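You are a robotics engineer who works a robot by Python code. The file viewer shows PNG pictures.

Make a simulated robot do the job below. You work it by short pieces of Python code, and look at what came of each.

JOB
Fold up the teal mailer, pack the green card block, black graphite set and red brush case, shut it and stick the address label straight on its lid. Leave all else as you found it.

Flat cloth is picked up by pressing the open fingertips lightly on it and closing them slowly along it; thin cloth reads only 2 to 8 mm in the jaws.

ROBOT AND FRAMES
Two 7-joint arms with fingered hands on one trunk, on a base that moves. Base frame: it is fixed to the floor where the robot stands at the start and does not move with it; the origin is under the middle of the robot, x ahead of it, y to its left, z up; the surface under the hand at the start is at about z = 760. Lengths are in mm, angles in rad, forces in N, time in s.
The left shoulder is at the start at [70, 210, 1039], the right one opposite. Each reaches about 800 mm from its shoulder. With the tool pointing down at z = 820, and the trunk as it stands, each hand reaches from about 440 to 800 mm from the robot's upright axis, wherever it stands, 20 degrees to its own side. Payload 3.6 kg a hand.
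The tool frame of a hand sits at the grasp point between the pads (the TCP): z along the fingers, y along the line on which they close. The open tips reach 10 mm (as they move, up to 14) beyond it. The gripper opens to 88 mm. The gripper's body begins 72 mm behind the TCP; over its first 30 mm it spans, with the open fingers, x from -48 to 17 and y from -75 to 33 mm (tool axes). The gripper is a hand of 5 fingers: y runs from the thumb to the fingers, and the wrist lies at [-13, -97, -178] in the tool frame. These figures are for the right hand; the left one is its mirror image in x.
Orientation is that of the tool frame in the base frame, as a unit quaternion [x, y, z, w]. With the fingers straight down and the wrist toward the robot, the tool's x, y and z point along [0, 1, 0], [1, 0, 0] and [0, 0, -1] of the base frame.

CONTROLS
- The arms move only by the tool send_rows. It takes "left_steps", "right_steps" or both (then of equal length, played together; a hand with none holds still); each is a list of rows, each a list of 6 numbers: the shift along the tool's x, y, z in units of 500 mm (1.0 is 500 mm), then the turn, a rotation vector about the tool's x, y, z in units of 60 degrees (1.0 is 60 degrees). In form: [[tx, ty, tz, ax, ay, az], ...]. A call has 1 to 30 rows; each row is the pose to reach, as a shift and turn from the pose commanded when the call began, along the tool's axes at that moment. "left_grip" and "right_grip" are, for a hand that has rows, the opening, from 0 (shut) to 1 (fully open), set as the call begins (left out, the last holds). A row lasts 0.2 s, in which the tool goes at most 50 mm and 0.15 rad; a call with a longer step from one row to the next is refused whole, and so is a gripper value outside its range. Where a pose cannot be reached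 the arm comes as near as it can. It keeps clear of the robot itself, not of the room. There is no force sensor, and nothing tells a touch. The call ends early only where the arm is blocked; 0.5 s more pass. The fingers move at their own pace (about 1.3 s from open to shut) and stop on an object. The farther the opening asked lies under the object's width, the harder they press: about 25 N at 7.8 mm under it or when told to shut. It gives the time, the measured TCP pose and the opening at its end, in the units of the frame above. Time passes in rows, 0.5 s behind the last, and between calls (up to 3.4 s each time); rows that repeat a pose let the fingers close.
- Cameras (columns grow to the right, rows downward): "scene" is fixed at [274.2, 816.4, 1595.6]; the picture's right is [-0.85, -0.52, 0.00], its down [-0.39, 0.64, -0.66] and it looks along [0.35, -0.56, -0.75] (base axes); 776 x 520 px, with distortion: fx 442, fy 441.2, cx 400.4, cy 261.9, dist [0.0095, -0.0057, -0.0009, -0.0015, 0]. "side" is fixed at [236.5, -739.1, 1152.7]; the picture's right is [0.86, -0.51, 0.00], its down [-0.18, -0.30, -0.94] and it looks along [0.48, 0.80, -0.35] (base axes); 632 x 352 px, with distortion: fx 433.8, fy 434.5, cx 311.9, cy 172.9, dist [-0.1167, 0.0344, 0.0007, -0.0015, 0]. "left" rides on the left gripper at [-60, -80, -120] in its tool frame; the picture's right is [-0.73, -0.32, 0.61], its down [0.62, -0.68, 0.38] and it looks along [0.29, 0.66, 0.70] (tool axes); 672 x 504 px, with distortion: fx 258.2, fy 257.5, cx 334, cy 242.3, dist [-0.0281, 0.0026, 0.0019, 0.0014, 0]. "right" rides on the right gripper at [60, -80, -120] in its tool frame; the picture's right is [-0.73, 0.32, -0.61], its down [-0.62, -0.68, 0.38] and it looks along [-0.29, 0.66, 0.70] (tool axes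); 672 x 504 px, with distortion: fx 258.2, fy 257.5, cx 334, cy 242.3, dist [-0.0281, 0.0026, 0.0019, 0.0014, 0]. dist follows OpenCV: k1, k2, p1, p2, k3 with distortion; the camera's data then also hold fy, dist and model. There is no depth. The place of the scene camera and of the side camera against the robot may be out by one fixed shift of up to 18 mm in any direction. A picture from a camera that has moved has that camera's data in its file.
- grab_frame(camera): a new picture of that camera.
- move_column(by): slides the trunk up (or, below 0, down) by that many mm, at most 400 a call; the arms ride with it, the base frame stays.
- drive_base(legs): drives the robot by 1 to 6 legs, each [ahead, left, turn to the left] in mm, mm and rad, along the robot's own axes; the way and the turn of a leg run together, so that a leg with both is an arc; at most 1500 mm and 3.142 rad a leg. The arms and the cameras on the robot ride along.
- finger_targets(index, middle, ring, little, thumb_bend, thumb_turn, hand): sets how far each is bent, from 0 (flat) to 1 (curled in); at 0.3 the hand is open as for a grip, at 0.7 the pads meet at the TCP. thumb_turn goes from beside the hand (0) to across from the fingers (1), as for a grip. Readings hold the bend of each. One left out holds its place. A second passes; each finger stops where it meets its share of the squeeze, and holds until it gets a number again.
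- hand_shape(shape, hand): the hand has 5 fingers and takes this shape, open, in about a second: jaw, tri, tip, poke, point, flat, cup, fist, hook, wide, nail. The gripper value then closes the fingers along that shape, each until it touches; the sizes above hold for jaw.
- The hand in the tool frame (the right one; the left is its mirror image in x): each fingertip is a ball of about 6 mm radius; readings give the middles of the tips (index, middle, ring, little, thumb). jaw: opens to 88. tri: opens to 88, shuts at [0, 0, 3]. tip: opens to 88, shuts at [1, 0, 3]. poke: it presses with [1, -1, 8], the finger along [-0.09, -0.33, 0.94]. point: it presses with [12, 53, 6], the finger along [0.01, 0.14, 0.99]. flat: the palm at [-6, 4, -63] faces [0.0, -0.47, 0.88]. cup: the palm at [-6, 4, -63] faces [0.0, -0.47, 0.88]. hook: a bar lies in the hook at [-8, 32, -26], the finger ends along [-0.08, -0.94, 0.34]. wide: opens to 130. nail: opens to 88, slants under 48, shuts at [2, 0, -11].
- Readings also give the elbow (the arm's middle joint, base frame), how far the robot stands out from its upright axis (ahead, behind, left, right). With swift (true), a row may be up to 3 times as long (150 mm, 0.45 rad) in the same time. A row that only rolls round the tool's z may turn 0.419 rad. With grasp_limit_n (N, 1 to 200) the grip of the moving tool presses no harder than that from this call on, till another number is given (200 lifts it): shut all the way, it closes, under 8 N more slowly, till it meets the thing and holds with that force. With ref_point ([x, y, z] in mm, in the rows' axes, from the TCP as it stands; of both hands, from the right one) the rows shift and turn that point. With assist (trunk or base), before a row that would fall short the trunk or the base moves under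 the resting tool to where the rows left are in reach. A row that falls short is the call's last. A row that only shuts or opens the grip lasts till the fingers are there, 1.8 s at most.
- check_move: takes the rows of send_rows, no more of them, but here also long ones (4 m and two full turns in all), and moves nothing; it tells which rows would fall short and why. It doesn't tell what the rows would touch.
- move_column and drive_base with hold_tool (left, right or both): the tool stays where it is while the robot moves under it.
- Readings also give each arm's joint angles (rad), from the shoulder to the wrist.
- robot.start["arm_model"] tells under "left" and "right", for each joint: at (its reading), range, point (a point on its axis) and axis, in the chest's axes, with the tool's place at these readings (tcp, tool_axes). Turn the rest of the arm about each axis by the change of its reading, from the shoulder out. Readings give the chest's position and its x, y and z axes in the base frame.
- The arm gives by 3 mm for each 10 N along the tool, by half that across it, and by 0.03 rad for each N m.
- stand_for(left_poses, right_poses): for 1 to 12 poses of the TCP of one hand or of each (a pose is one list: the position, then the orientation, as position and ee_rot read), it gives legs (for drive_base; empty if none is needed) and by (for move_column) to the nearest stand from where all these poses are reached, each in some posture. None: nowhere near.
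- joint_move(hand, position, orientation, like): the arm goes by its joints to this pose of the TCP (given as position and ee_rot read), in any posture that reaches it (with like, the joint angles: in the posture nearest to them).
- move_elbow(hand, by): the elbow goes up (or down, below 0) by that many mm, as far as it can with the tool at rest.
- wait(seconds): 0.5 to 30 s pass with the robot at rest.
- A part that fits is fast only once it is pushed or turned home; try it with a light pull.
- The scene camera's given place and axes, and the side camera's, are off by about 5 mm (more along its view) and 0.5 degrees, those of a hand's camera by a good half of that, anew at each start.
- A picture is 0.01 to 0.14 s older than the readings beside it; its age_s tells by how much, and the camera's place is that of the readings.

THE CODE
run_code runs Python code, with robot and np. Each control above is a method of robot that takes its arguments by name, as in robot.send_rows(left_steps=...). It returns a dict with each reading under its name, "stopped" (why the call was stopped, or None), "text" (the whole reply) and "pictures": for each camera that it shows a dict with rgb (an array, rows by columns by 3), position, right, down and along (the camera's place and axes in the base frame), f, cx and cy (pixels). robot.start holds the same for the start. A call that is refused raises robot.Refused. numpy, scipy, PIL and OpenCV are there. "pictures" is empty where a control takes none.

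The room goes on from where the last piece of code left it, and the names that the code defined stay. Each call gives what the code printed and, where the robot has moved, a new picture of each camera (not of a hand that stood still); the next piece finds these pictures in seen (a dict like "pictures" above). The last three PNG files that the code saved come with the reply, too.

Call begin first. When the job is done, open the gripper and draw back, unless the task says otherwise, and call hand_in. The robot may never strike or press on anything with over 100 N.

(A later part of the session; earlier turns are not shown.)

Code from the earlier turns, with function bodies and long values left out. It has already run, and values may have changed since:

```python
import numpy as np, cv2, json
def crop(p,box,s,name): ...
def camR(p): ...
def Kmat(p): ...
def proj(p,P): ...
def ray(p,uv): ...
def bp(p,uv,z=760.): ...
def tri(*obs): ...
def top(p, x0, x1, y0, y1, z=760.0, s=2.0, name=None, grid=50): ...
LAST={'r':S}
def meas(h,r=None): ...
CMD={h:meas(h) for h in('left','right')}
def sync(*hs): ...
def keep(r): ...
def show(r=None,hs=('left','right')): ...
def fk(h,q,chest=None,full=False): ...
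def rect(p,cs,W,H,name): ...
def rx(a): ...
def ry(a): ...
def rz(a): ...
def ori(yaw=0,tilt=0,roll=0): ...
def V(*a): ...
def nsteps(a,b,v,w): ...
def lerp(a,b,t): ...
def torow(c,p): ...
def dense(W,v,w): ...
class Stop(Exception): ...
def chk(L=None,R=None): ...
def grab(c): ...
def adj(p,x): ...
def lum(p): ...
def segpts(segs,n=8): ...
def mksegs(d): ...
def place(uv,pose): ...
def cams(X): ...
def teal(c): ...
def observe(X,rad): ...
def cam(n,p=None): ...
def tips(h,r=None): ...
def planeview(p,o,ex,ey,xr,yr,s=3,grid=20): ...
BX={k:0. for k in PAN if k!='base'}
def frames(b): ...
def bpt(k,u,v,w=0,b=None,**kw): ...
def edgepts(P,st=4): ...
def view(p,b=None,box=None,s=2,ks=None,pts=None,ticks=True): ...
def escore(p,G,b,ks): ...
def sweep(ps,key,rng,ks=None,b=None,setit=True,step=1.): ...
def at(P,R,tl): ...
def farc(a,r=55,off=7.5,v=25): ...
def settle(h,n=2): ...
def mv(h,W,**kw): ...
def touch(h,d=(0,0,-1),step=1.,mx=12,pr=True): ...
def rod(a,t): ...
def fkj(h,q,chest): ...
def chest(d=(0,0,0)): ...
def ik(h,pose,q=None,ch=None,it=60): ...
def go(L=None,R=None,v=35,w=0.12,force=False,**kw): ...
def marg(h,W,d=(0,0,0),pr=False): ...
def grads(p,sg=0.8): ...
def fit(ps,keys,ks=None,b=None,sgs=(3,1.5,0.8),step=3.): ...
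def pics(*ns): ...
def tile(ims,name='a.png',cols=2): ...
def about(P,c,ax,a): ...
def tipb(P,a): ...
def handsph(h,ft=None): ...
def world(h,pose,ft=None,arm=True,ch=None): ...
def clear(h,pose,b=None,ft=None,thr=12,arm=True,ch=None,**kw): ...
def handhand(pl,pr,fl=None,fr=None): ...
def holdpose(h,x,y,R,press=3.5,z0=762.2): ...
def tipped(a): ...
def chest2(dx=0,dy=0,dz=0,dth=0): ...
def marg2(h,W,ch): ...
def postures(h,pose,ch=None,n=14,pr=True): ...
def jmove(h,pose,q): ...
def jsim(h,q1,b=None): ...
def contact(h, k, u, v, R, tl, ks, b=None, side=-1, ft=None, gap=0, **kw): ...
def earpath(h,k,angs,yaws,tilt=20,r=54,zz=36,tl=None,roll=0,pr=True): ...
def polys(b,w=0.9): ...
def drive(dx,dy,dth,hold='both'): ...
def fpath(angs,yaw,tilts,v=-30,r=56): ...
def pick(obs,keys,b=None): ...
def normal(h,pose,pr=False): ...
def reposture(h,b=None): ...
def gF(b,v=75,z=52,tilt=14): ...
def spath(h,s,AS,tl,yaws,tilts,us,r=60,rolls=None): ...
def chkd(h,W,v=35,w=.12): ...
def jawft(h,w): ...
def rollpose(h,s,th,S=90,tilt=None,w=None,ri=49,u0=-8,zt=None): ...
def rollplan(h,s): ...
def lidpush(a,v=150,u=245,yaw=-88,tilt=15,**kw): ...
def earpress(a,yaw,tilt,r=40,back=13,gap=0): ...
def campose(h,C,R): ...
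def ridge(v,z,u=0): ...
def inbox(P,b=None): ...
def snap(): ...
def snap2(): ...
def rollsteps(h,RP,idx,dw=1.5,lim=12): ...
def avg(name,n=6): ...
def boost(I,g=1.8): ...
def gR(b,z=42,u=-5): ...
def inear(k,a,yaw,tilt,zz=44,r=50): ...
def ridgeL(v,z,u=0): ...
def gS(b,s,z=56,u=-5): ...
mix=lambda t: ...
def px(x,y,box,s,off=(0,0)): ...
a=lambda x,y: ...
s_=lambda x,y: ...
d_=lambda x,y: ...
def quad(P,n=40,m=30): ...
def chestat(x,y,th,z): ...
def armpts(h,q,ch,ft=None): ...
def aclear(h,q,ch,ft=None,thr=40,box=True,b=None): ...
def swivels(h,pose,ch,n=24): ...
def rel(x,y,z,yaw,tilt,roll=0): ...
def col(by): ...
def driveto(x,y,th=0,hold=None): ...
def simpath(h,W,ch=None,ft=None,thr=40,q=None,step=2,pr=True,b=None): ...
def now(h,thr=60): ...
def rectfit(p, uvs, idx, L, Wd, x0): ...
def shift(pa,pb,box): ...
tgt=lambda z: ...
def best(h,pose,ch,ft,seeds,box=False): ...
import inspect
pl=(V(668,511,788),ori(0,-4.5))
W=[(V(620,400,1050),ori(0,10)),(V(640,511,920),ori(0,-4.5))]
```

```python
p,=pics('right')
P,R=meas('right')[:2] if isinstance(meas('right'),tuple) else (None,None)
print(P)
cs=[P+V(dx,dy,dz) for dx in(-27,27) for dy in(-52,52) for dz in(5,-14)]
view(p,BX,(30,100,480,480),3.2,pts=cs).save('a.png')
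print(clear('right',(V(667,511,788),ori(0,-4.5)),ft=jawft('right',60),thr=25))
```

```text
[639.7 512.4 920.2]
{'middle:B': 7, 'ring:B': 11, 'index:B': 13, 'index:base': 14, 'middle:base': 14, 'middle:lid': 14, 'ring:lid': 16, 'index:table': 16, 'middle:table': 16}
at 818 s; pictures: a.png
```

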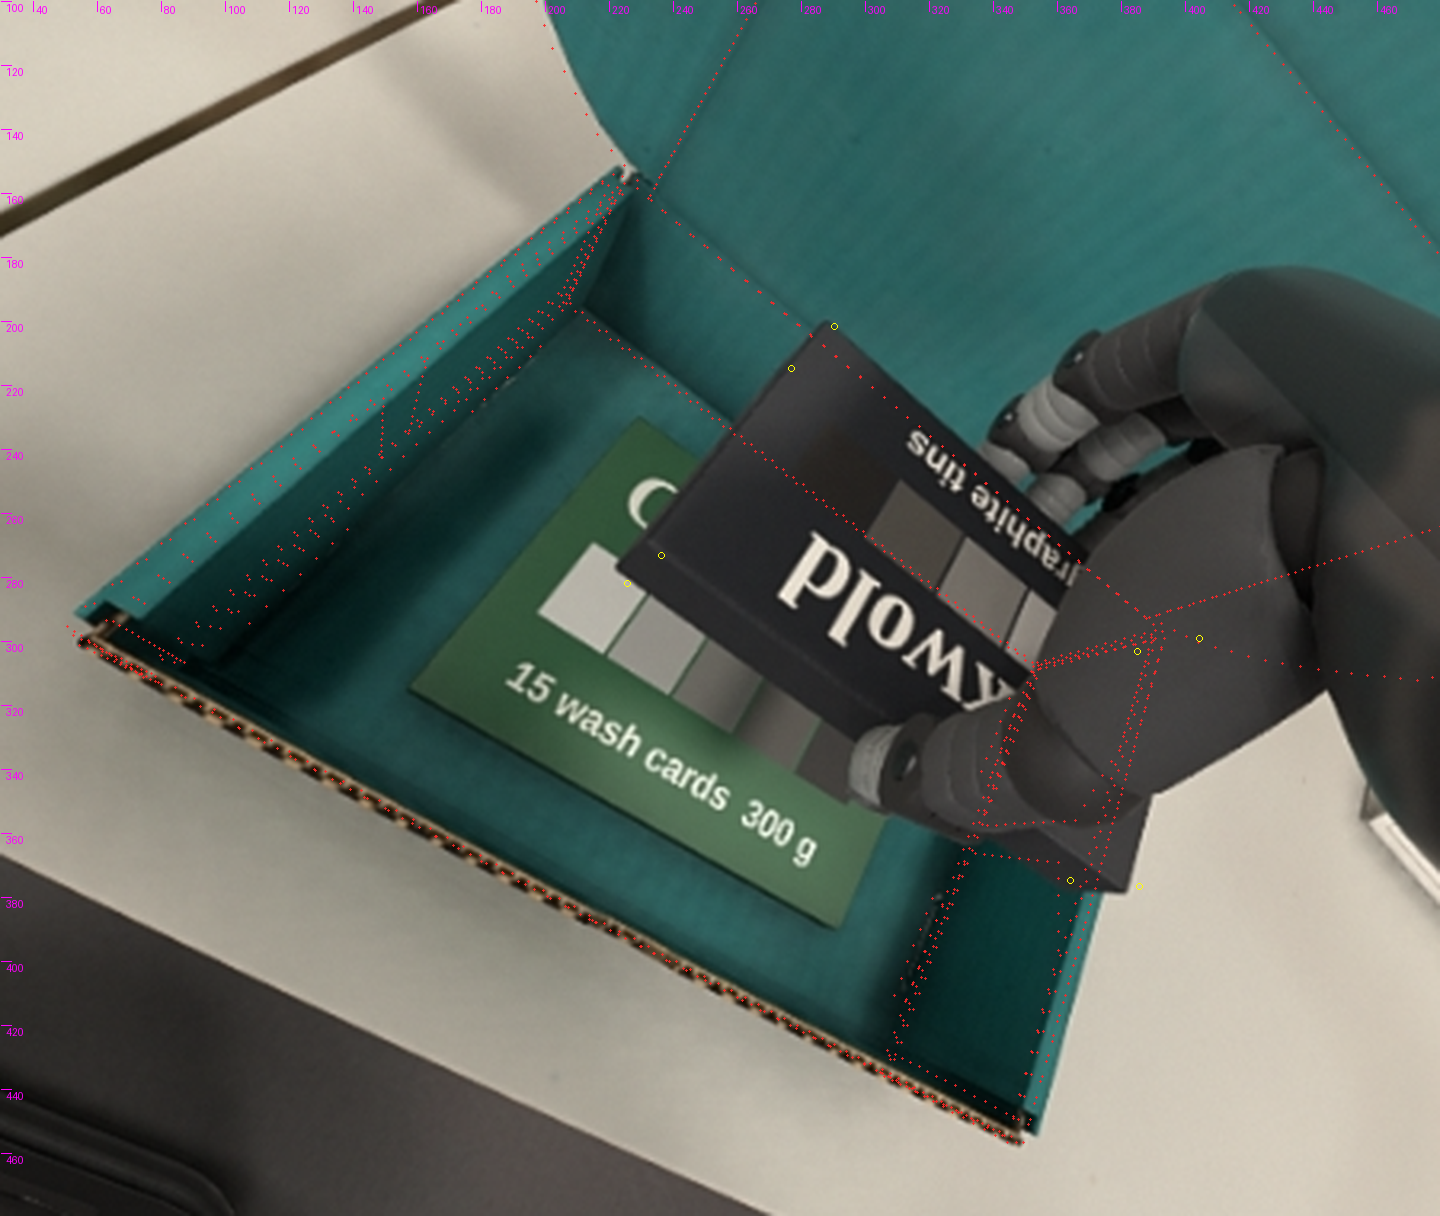

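```python
R0=ori(0,-4.5)
go(R=[(V(660,509,830),R0),(V(668,509,796),R0)],v=18)
go(R=[(V(668,509,788),R0)],v=4); show()
```

```text
left [ 642.5  814.  1167.2] err [-0.8  1.1 -0.8] [-0.   0.   0.2] w 52.6 q [ 1.62  1.22 -1.72  2.28  0.38 -0.91  1.37] elb [ 305. 1094. 1305.]
right [670.3 511.3 789.1] err [2.3 2.3 1.1] [-0.  -0.3 -0.2] w 49.1 q [ 0.73  0.33 -1.24  1.13  0.33 -0.89  1.03] elb [ 376.  321. 1081.]
t 820.7 stopped None base [97.8, 605.5, -0.002] chest [103.9, 608.2, 1300.1]
at 821 s; pictures: scene, right, side
```

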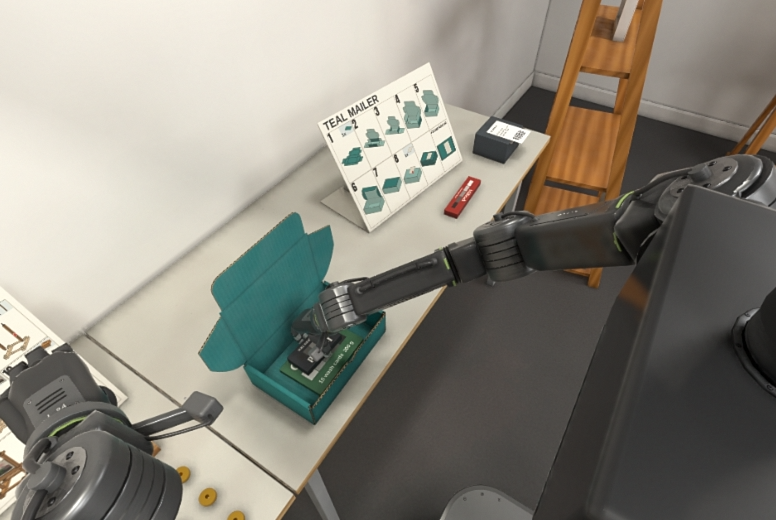

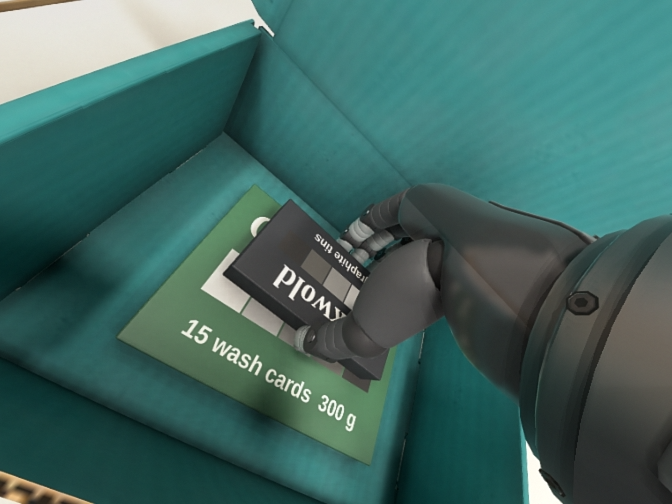

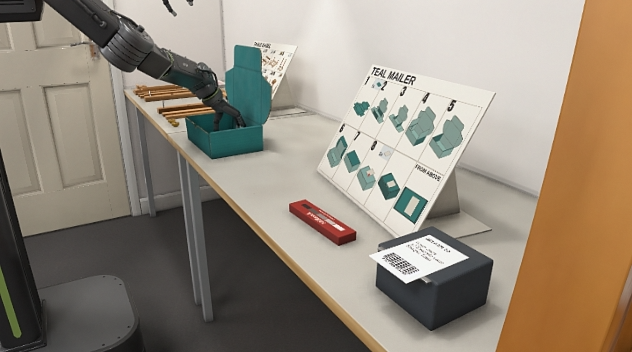

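```python
go(R=[(V(667,509,786.5),R0)]*2,v=4)
go(R=[CMD['right']]*3,rg=.68)
show(None,['right']) if False else None
go(R=[(V(666,509,815),R0),(V(650,509,870),R0)],v=12); show()
p,=pics('right'); top(p,560,750,380,640,z=792.7,s=4,name='a.png',grid=20)
```

```text
left [ 642.8  814.  1167.1] err [-0.5  1.1 -0.9] [-0.   0.   0.2] w 52.6 q [ 1.62  1.22 -1.72  2.28  0.37 -0.91  1.37] elb [ 304. 1096. 1303.]
right [651.2 510.1 870.1] err [1.2 1.1 0.1] [-0.1 -0.  -0.3] w 61.8 q [ 0.77  0.47 -1.21  1.5   0.38 -1.15  1.06] elb [ 374.  277. 1104.]
t 824.9 stopped None base [97.8, 605.5, -0.002] chest [103.2, 606.8, 1301.1]
at 825 s; pictures: scene, right, side, a.png
```

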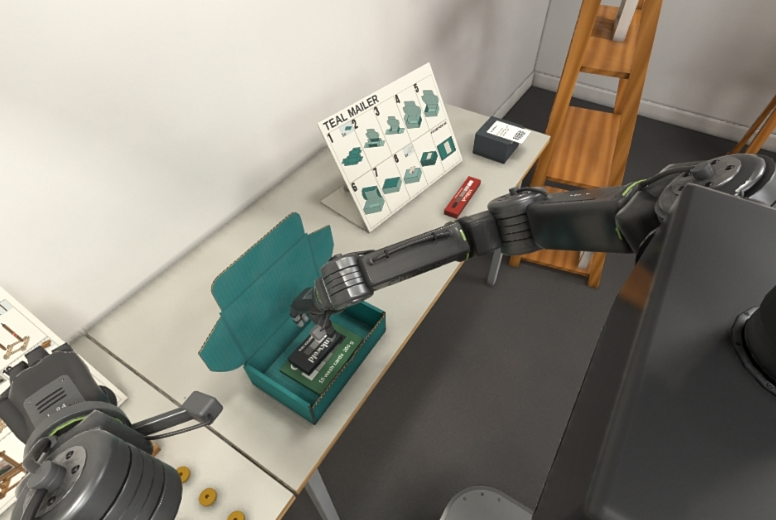

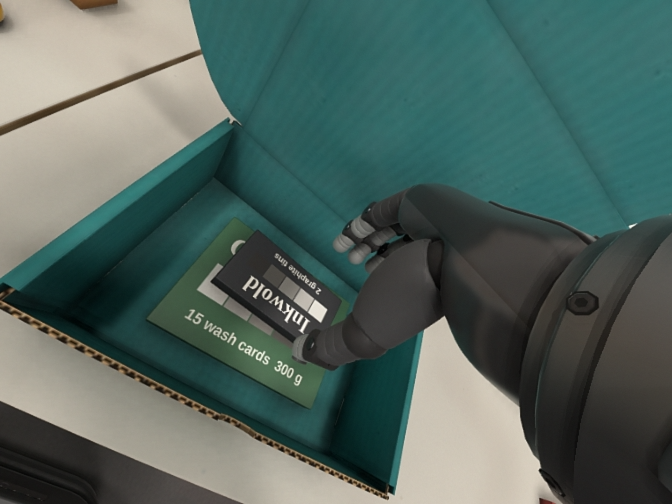

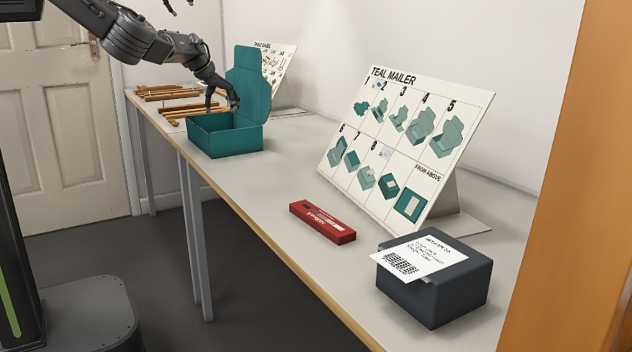

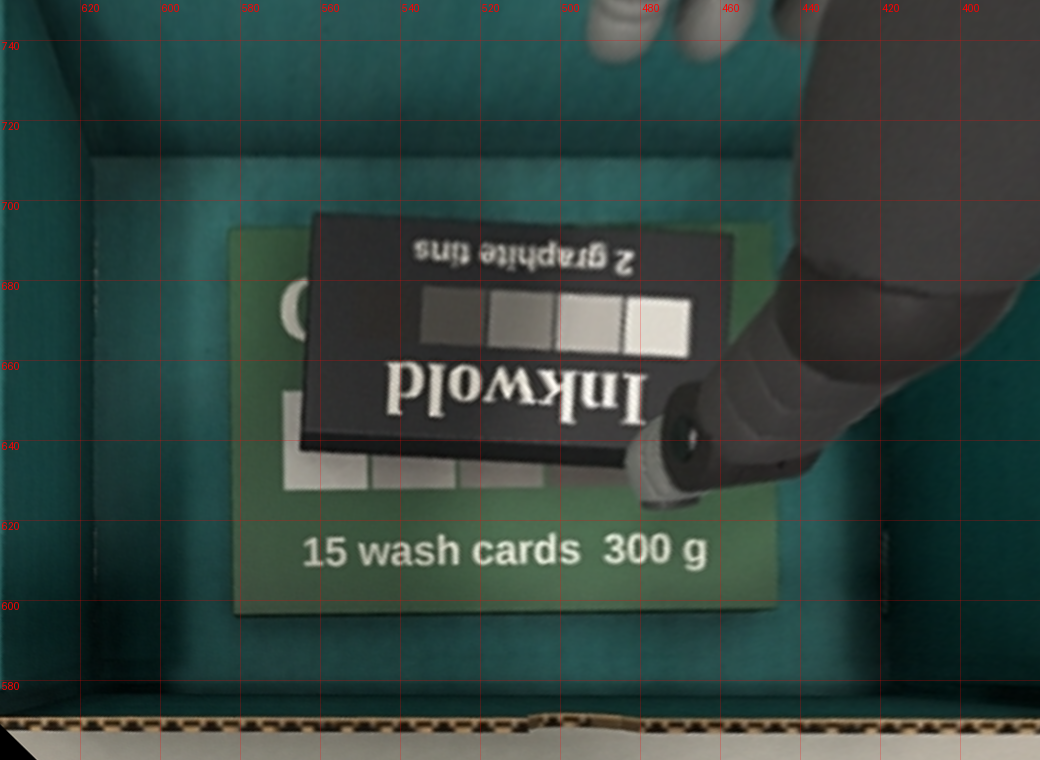

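```python
go(R=[CMD['right']]*5,rg=.08)
R1=ori(0,-8)
n,Wp,r=world('right',(V(0,0,788),R1),None,False,None)
m=Wp[:,2]-r<792
print('front of fingers at set height',(Wp[m,0]+np.sqrt(np.maximum(r[m]**2-np.maximum(Wp[m,2]-792,0)**2,0))).max(), 'lowest',(Wp[:,2]-r).min())
print(clear('right',(V(620,517,788),R1),thr=20))
go(R=[(V(620,517,830),R1),(V(619,517,788),R1)],v=15); show()
```

```text
front of fingers at set height 25.64696396051986 lowest 777.5352267048962
{'index:base': 15, 'middle:base': 15, 'ring:base': 17, 'index:table': 17, 'middle:table': 17, 'thumb:base': 19, 'ring:table': 19}
left [ 641.   813.7 1167.7] err [-2.3  0.8 -0.3] [ 0.  -0.1  0.2] w 52.6 q [ 1.61  1.22 -1.72  2.27  0.37 -0.91  1.37] elb [ 304. 1094. 1302.]
right [621.4 516.9 795.3] err [ 2.4 -0.1  7.3] [-0.6 -0.9 -0.2] w 7.5 q [ 0.68  0.4  -1.26  1.34  0.31 -1.03  1.11] elb [ 360.  300. 1078.]
t 829.0 stopped None base [97.8, 605.5, -0.002] chest [100.4, 607.1, 1300.6]
at 829 s; pictures: scene, right, side
```

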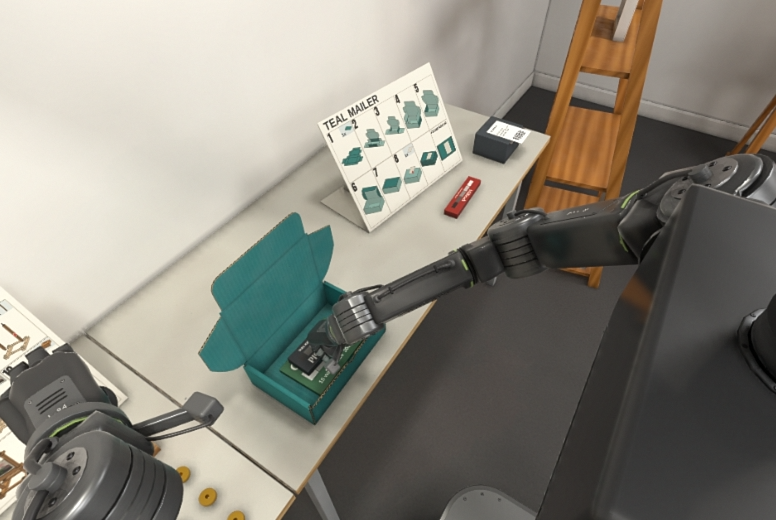

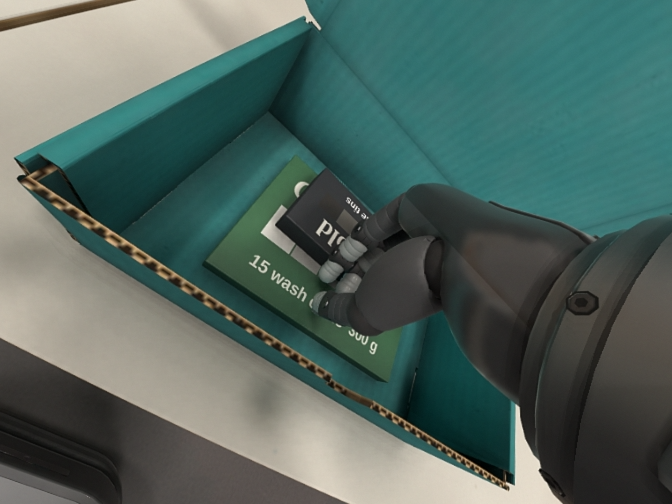

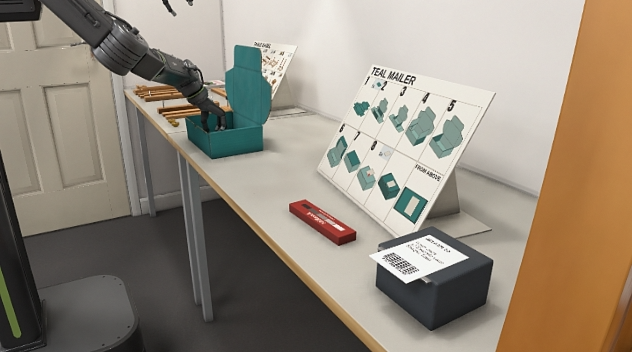

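```python
go(R=[(V(617,517,815),R1)],v=12,tol=15); show()
for t in (0,10,15,20,25,30):
    for w in (2,20,35):
        Rt=ori(0,t); ft=jawft('right',w)
        z=777.5+6-Rt.apply(ft)[:,2].min()
        n,Wp,r=world('right',(V(0,0,z),Rt),ft,False,None)
        m=Wp[:,2]-r<792
        fx=(Wp[m,0]+np.sqrt(np.maximum(r[m]**2-np.maximum(Wp[m,2]-792,0)**2,0))).max()
        tipx=Rt.apply(ft)[0,0]+6
        c=clear('right',(V(636-fx,517,z),Rt),ft=ft,thr=12,arm=False)
        print(t,w,'z',round(z),'front',round(fx,1),'tip',round(tipx,1),{k:v for k,v in c.items() if 'base' not in k and 'table' not in k})
```

```text
left [ 641.6  815.6 1168.1] err [-1.7  2.7  0.1] [-0.   0.   0.2] w 52.6 q [ 1.62  1.22 -1.72  2.28  0.37 -0.91  1.37] elb [ 304. 1094. 1302.]
right [617.5 516.3 815.6] err [ 0.5 -0.7  0.6] [-0.3 -0.2 -0.2] w 7.6 q [ 0.69  0.44 -1.25  1.44  0.34 -1.1   1.1 ] elb [ 363.  288. 1083.]
t 830.2 stopped None base [97.8, 605.6, -0.002] chest [102.1, 607.3, 1300.9]
0 2 z 786 front 20.9 tip 12.8 {'thumb:F': 11}
0 20 z 786 front 28.8 tip 21.8 {'thumb:F': -2}
0 35 z 786 front 34.9 tip 29.3 {'thumb:F': -11}
10 2 z 786 front 18.2 tip 13.2 {'thumb:F': 3}
10 20 z 788 front 24.5 tip 22.1 {'thumb:F': -5}
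10 35 z 789 front 29.5 tip 29.5 {'thumb:F': -9}
15 2 z 787 front 16.0 tip 13.3 {'thumb:F': 0}
15 20 z 789 front 22.0 tip 22.0 {'thumb:F': -8}
15 35 z 791 front 28.8 tip 29.3 {'thumb:F': -8}
20 2 z 787 front 15.4 tip 13.4 {'thumb:F': -4, 'palm:F': 12}
20 20 z 791 front 21.8 tip 21.9 {'thumb:F': -11}
20 35 z 793 front -15.3 tip 28.9 {}
25 2 z 788 front 14.4 tip 13.4 {'thumb:F': -9, 'palm:F': 8}
25 20 z 792 front 20.3 tip 21.6 {'thumb:F': -11, 'palm:F': 12}
25 35 z 795 front -14.4 tip 28.4 {}
30 2 z 788 front 13.4 tip 13.4 {'thumb:F': -12, 'palm:F': 4}
30 20 z 793 front -6.8 tip 21.2 {'thumb:F': 4, 'palm:F': 5}
30 35 z 797 front -13.3 tip 27.7 {'palm:F': 7, 'thumb:F': 10}
at 830 s; pictures: scene, right, side
```

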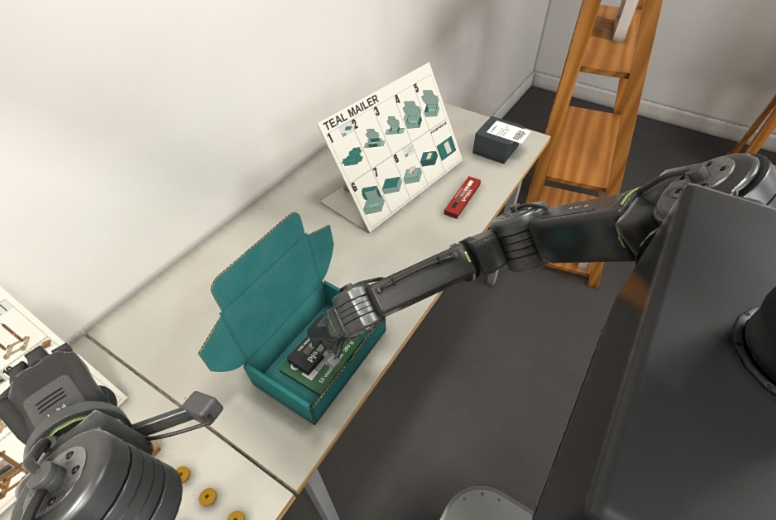

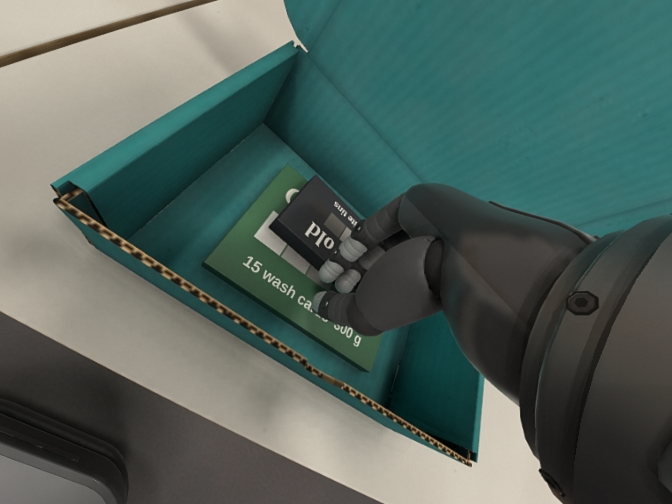

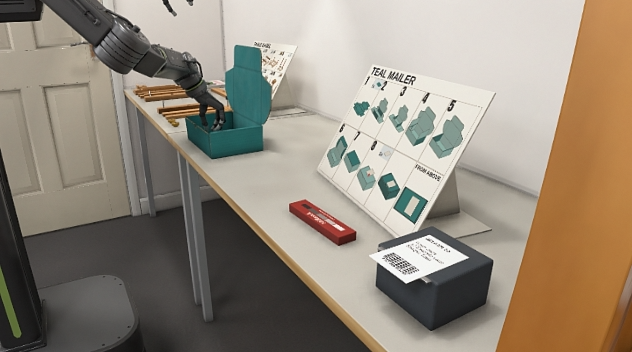

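```python
R1=ori(0,2)
go(R=[(V(617,517,815),R1)]*3,rg=.02)
go(R=[(V(616,517,800),R1),(V(616,517,788),R1)],v=6); show()
go(R=[(V(636,517,788),R1)],v=4); show()
go(R=[(V(630,517,790),R1),(V(628,517,830),R1),(V(640,500,900),R1)],v=15)
p,=pics('right'); top(p,560,750,380,640,z=792.7,s=4,name='a.png',grid=20)
```

```text
left [ 641.9  815.5 1167.8] err [-1.4  2.6 -0.2] [-0.   0.   0.2] w 52.6 q [ 1.62  1.22 -1.72  2.27  0.37 -0.91  1.37] elb [ 305. 1093. 1303.]
right [616.5 516.6 786.4] err [ 0.5 -0.4 -1.6] [ 0.2 -0.1  0.2] w 3.0 q [ 0.59  0.44 -1.26  1.41  0.05 -0.96  1.26] elb [ 338.  288. 1063.]
t 833.0 stopped None base [97.8, 605.5, -0.002] chest [102.0, 607.3, 1301.0]
left [ 642.1  815.6 1167.7] err [-1.2  2.7 -0.3] [-0.   0.   0.2] w 52.6 q [ 1.62  1.22 -1.72  2.27  0.37 -0.91  1.37] elb [ 305. 1093. 1303.]
right [635.7 517.5 788. ] err [-0.3  0.5  0. ] [-0.1  0.1  0.2] w 3.3 q [ 0.62  0.4  -1.25  1.33  0.09 -0.92  1.22] elb [ 347.  303. 1068.]
t 834.4 stopped None base [97.8, 605.5, -0.002] chest [102.5, 607.4, 1301.0]
at 837 s; pictures: scene, right, side, a.png
```

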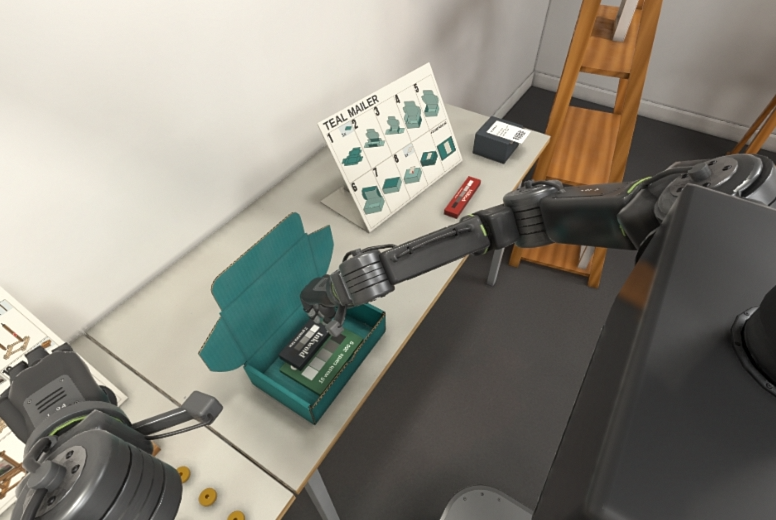

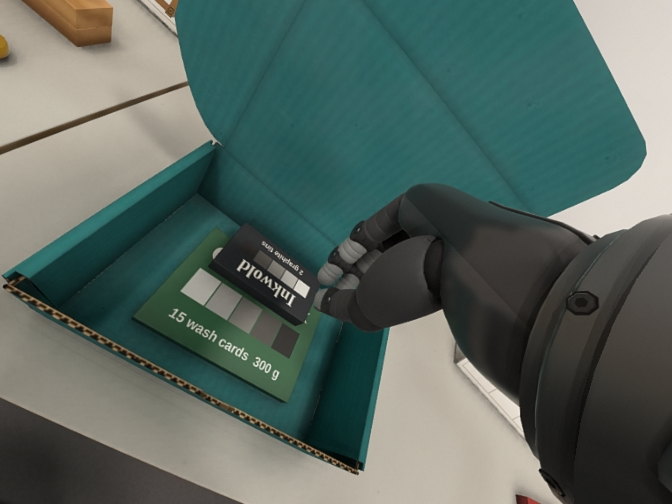

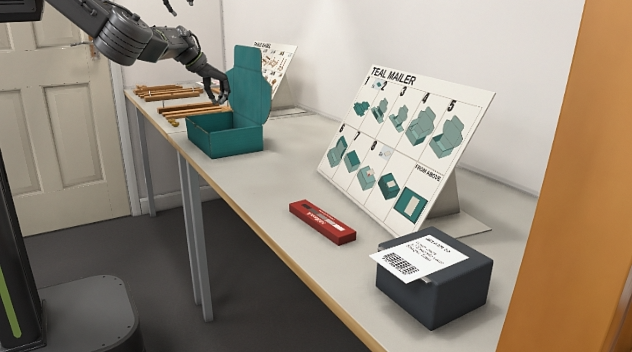

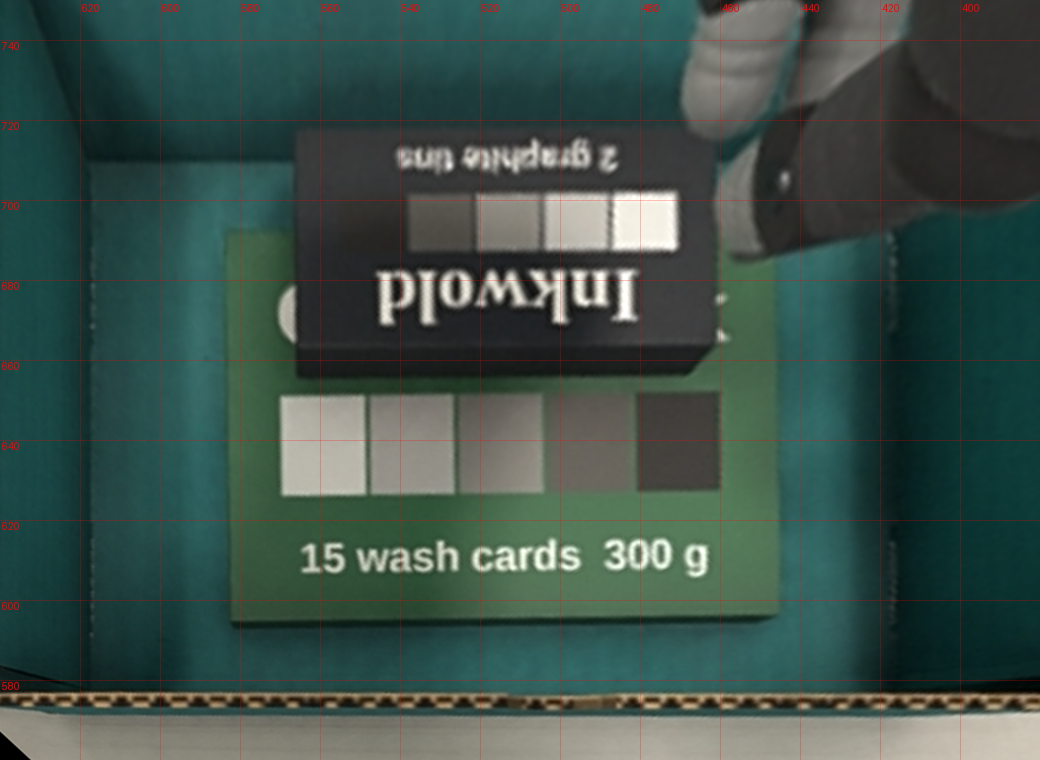

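```python
go(R=[(V(620,440,960),ori(0,5))],v=25,rg=.8)
driveto(100,20,0)
show()
ps=pics('scene','side','right')
a=top(ps[0],540,760,-300,0,z=780,s=3,name='b.png',grid=20); b=top(ps[2],540,760,-300,0,z=780,s=3,name='c.png',grid=20)
```

```text
drive [105.2, 31.0, 0.003] None {'left': array([   1., -567.,   -1.]), 'right': array([   6., -568.,    1.])}
stands out: [586.0, 267.0, 556.0, 485.0]
left [ 644.4  245.7 1167.1] err [0. 0. 0.] [0. 0. 0.] w 52.6 q [ 1.62  1.22 -1.72  2.27  0.37 -0.91  1.37] elb [ 306.  524. 1301.]
right [ 625.6 -127.9  960.8] err [0. 0. 0.] [0. 0. 0.] w 69.6 q [ 0.74  0.81 -1.13  1.98  0.34 -1.24  1.13] elb [ 344. -382. 1140.]
t 841.4 stopped None base [105.2, 31.0, 0.003] chest [106.9, 36.1, 1302.5]
at 841 s; pictures: scene, right, left, side, b.png, c.png
```

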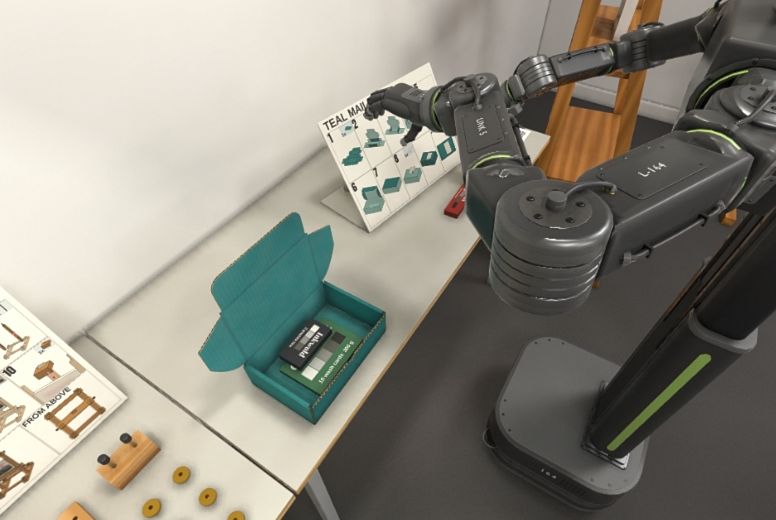

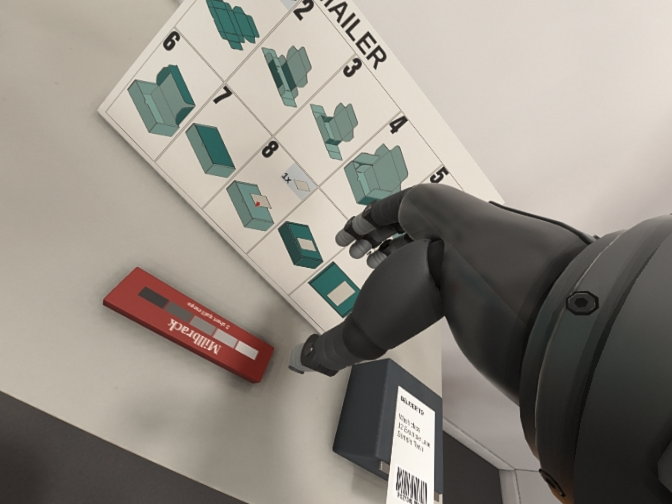

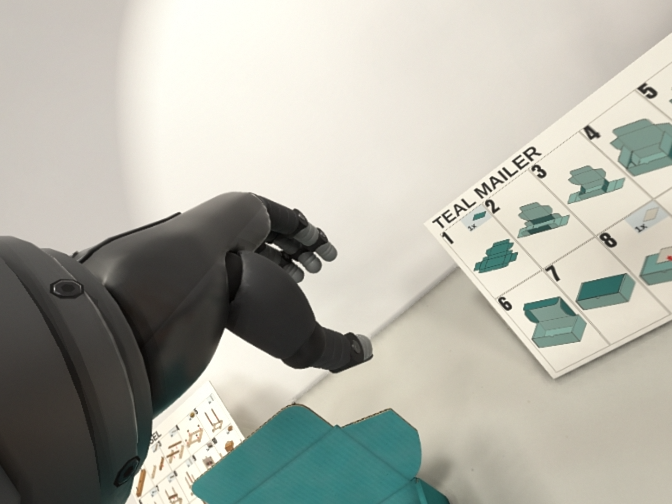

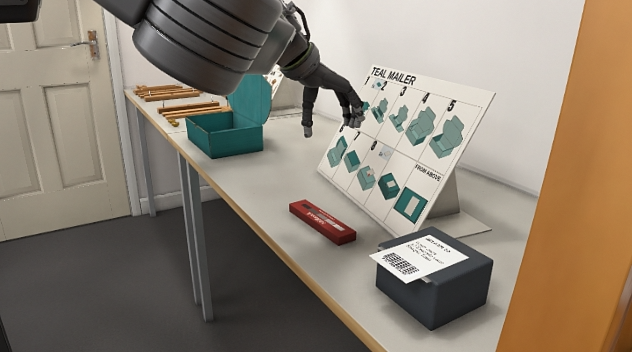

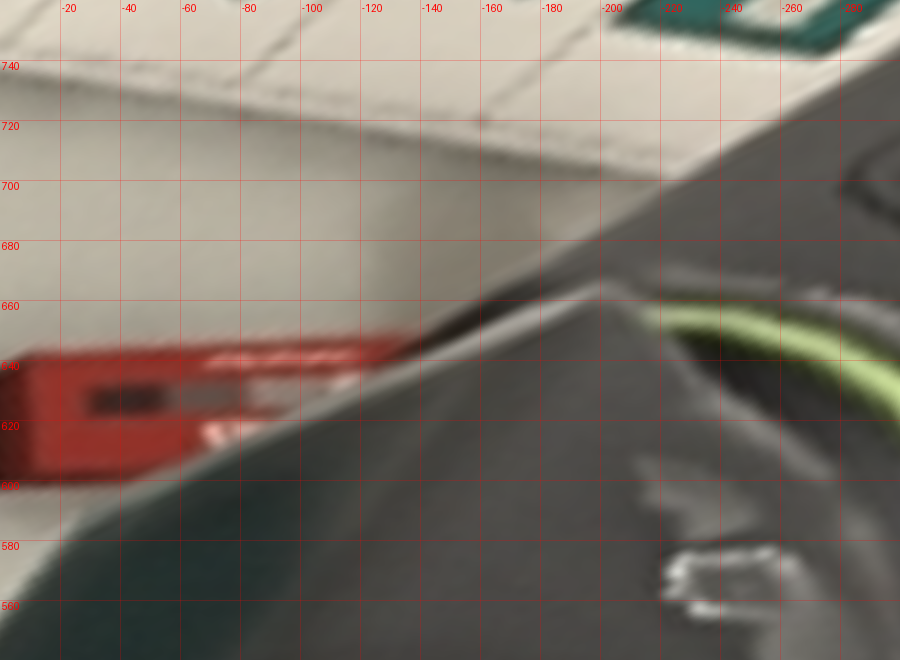

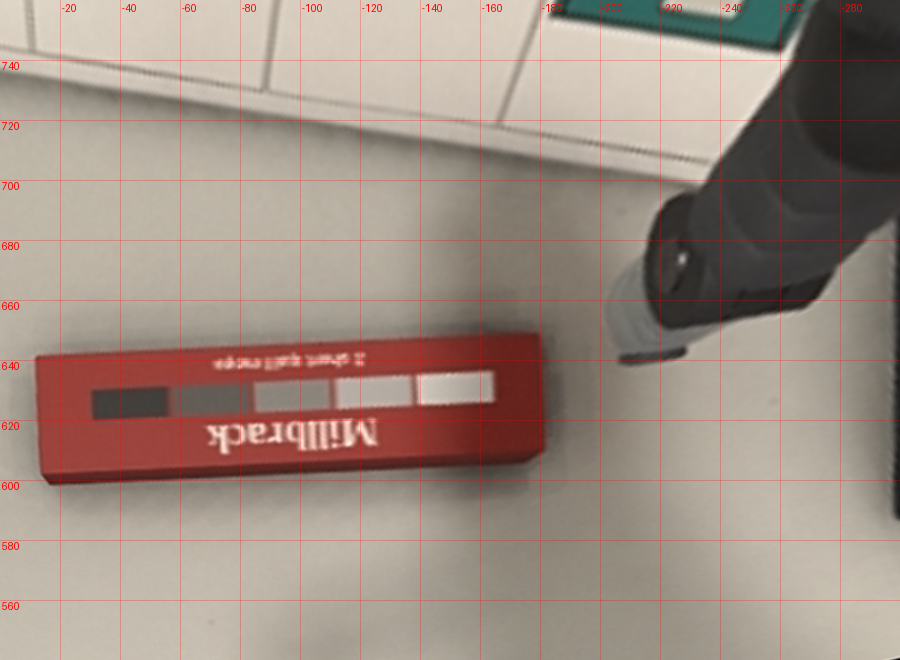

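```python
Rb=ori(2.6,-4.5)
W=[(V(625,-96,860),Rb),(V(625,-96,800),Rb)]
simpath('right',W+[(V(625,-96,775),Rb)])
go(R=W,v=20,rg=.68)
go(R=[(V(625,-96,775),Rb)],v=8); show()
p,=pics('right'); top(p,560,720,-220,20,z=780,s=4,name='a.png',grid=20)
```

```text
min margin 0.26 {} end q [ 0.85  0.53 -1.62  1.33  0.36 -0.8   1.33] elb [ 386. -302. 1118.]
left [ 643.4  244.7 1168. ] err [-1.  -1.   0.9] [ 0.1 -0.1 -0.1] w 52.6 q [ 1.62  1.22 -1.72  2.28  0.38 -0.91  1.37] elb [ 301.  526. 1303.]
right [623.9 -95.  774.9] err [-1.1  1.  -0.1] [ 0.3  0.  -0.2] w 58.5 q [ 0.62  0.51 -1.23  1.36  0.27 -0.89  1.07] elb [ 349. -302. 1076.]
t 845.0 stopped None base [105.2, 31.0, 0.003] chest [106.3, 32.7, 1300.4]
at 845 s; pictures: scene, right, side, a.png
```

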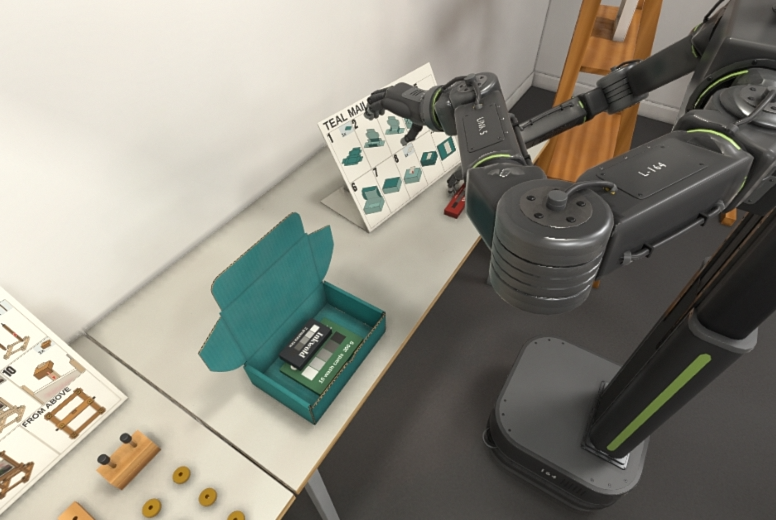

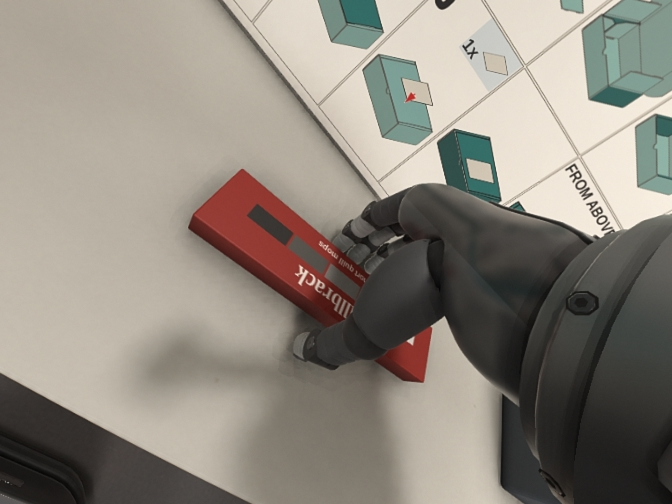

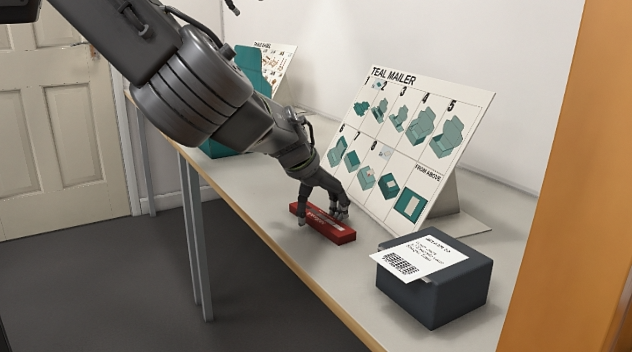

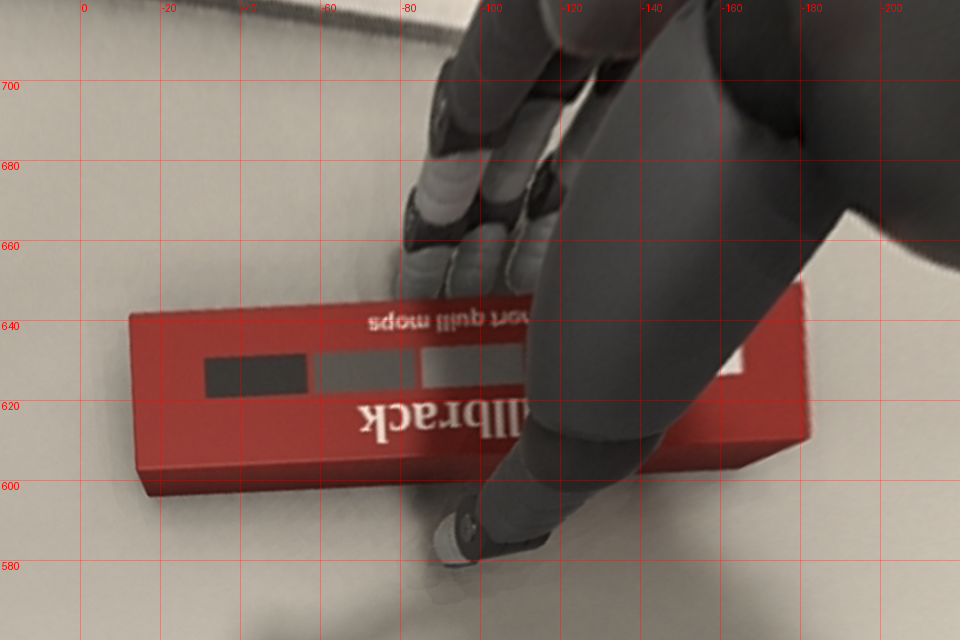

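```python
go(R=[(V(626,-96.5,774.5),Rb)]*2,v=5)
go(R=[CMD['right']]*5,rg=.25,lim=12); show()
go(R=[(V(626,-96.5,800),Rb)],v=8)
go(R=[(V(615,-110,940),ori(0,0))],v=20); show()
```

```text
left [ 643.4  244.8 1167.9] err [-1.  -0.9  0.8] [ 0.1 -0.1  0. ] w 52.6 q [ 1.62  1.22 -1.72  2.28  0.38 -0.91  1.37] elb [ 301.  526. 1303.]
right [624.8 -97.1 774.4] err [-1.2 -0.6 -0.1] [ 0.3 -0.1 -0.2] w 33.7 q [ 0.62  0.5  -1.23  1.35  0.28 -0.88  1.07] elb [ 346. -300. 1074.]
t 847.6 stopped None base [105.2, 31.0, 0.003] chest [106.4, 32.7, 1300.4]
left [ 643.3  244.4 1168. ] err [-1.1 -1.3  0.9] [ 0.1 -0.1 -0.1] w 52.6 q [ 1.62  1.22 -1.72  2.28  0.38 -0.91  1.37] elb [ 302.  522. 1301.]
right [ 612.2 -111.7  940.5] err [-2.8 -1.7  0.5] [-0.3 -0.  -0.2] w 32.9 q [ 0.73  0.74 -1.14  1.93  0.38 -1.3   1.13] elb [ 349. -364. 1125.]
t 851.3 stopped None base [105.2, 31.0, 0.003] chest [108.5, 32.4, 1301.2]
at 851 s; pictures: scene, right, side
```

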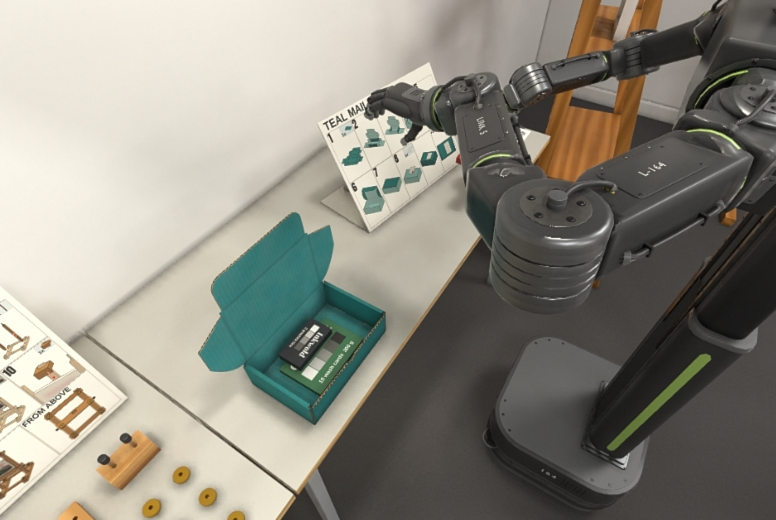

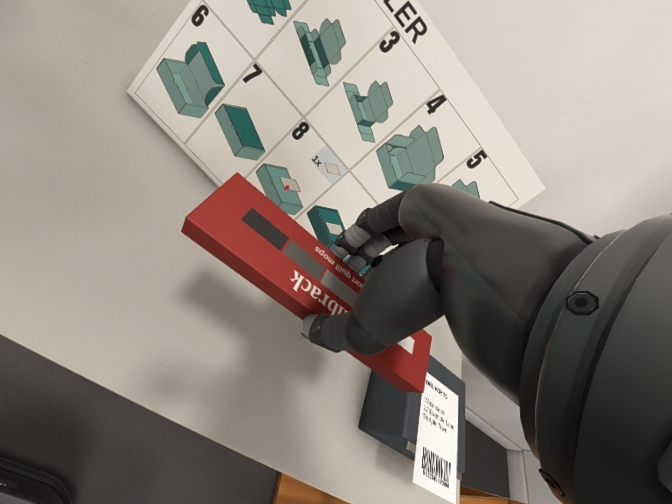

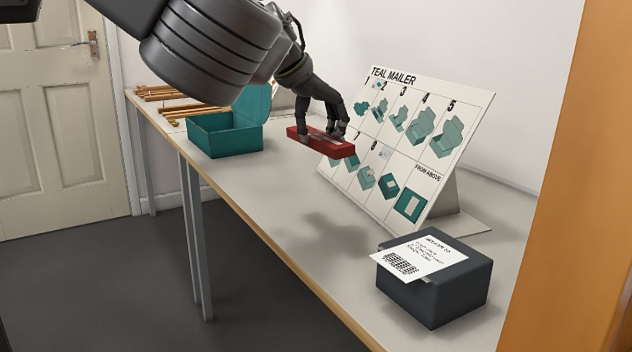

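```python
LABP=[pics('right')[0]]
driveto(100,600,0)
go(R=[(V(622,511,900),R0)],v=20); show()
p,=pics('right'); P,R=meas('right')[:2]
cs=[P+V(dx,dy,dz) for dx in(-20,20) for dy in(-84,84) for dz in(5.6,-14)]
view(p,BX,(30,100,480,480),3.2,pts=cs).save('a.png')
```

```text
drive [99.9, 604.9, 0.001] None {'left': array([ -2., 564.,   1.]), 'right': array([ -9., 565.,  -1.])}
stands out: [586.0, 267.0, 553.0, 472.0]
left [ 641.1  811.8 1166.7] err [-0.8  1.9 -1.2] [-0.1 -0.1 -0. ] w 52.6 q [ 1.62  1.22 -1.72  2.28  0.38 -0.91  1.37] elb [ 304. 1088. 1301.]
right [622.9 514.  901.3] err [0.9 3.  1.3] [-0.3 -0.2 -0.2] w 33.0 q [ 0.75  0.52 -1.18  1.7   0.37 -1.3   1.1 ] elb [ 367.  264. 1101.]
t 856.2 stopped None base [99.9, 604.8, 0.001] chest [101.2, 605.0, 1299.8]
at 856 s; pictures: scene, right, left, side, a.png
```

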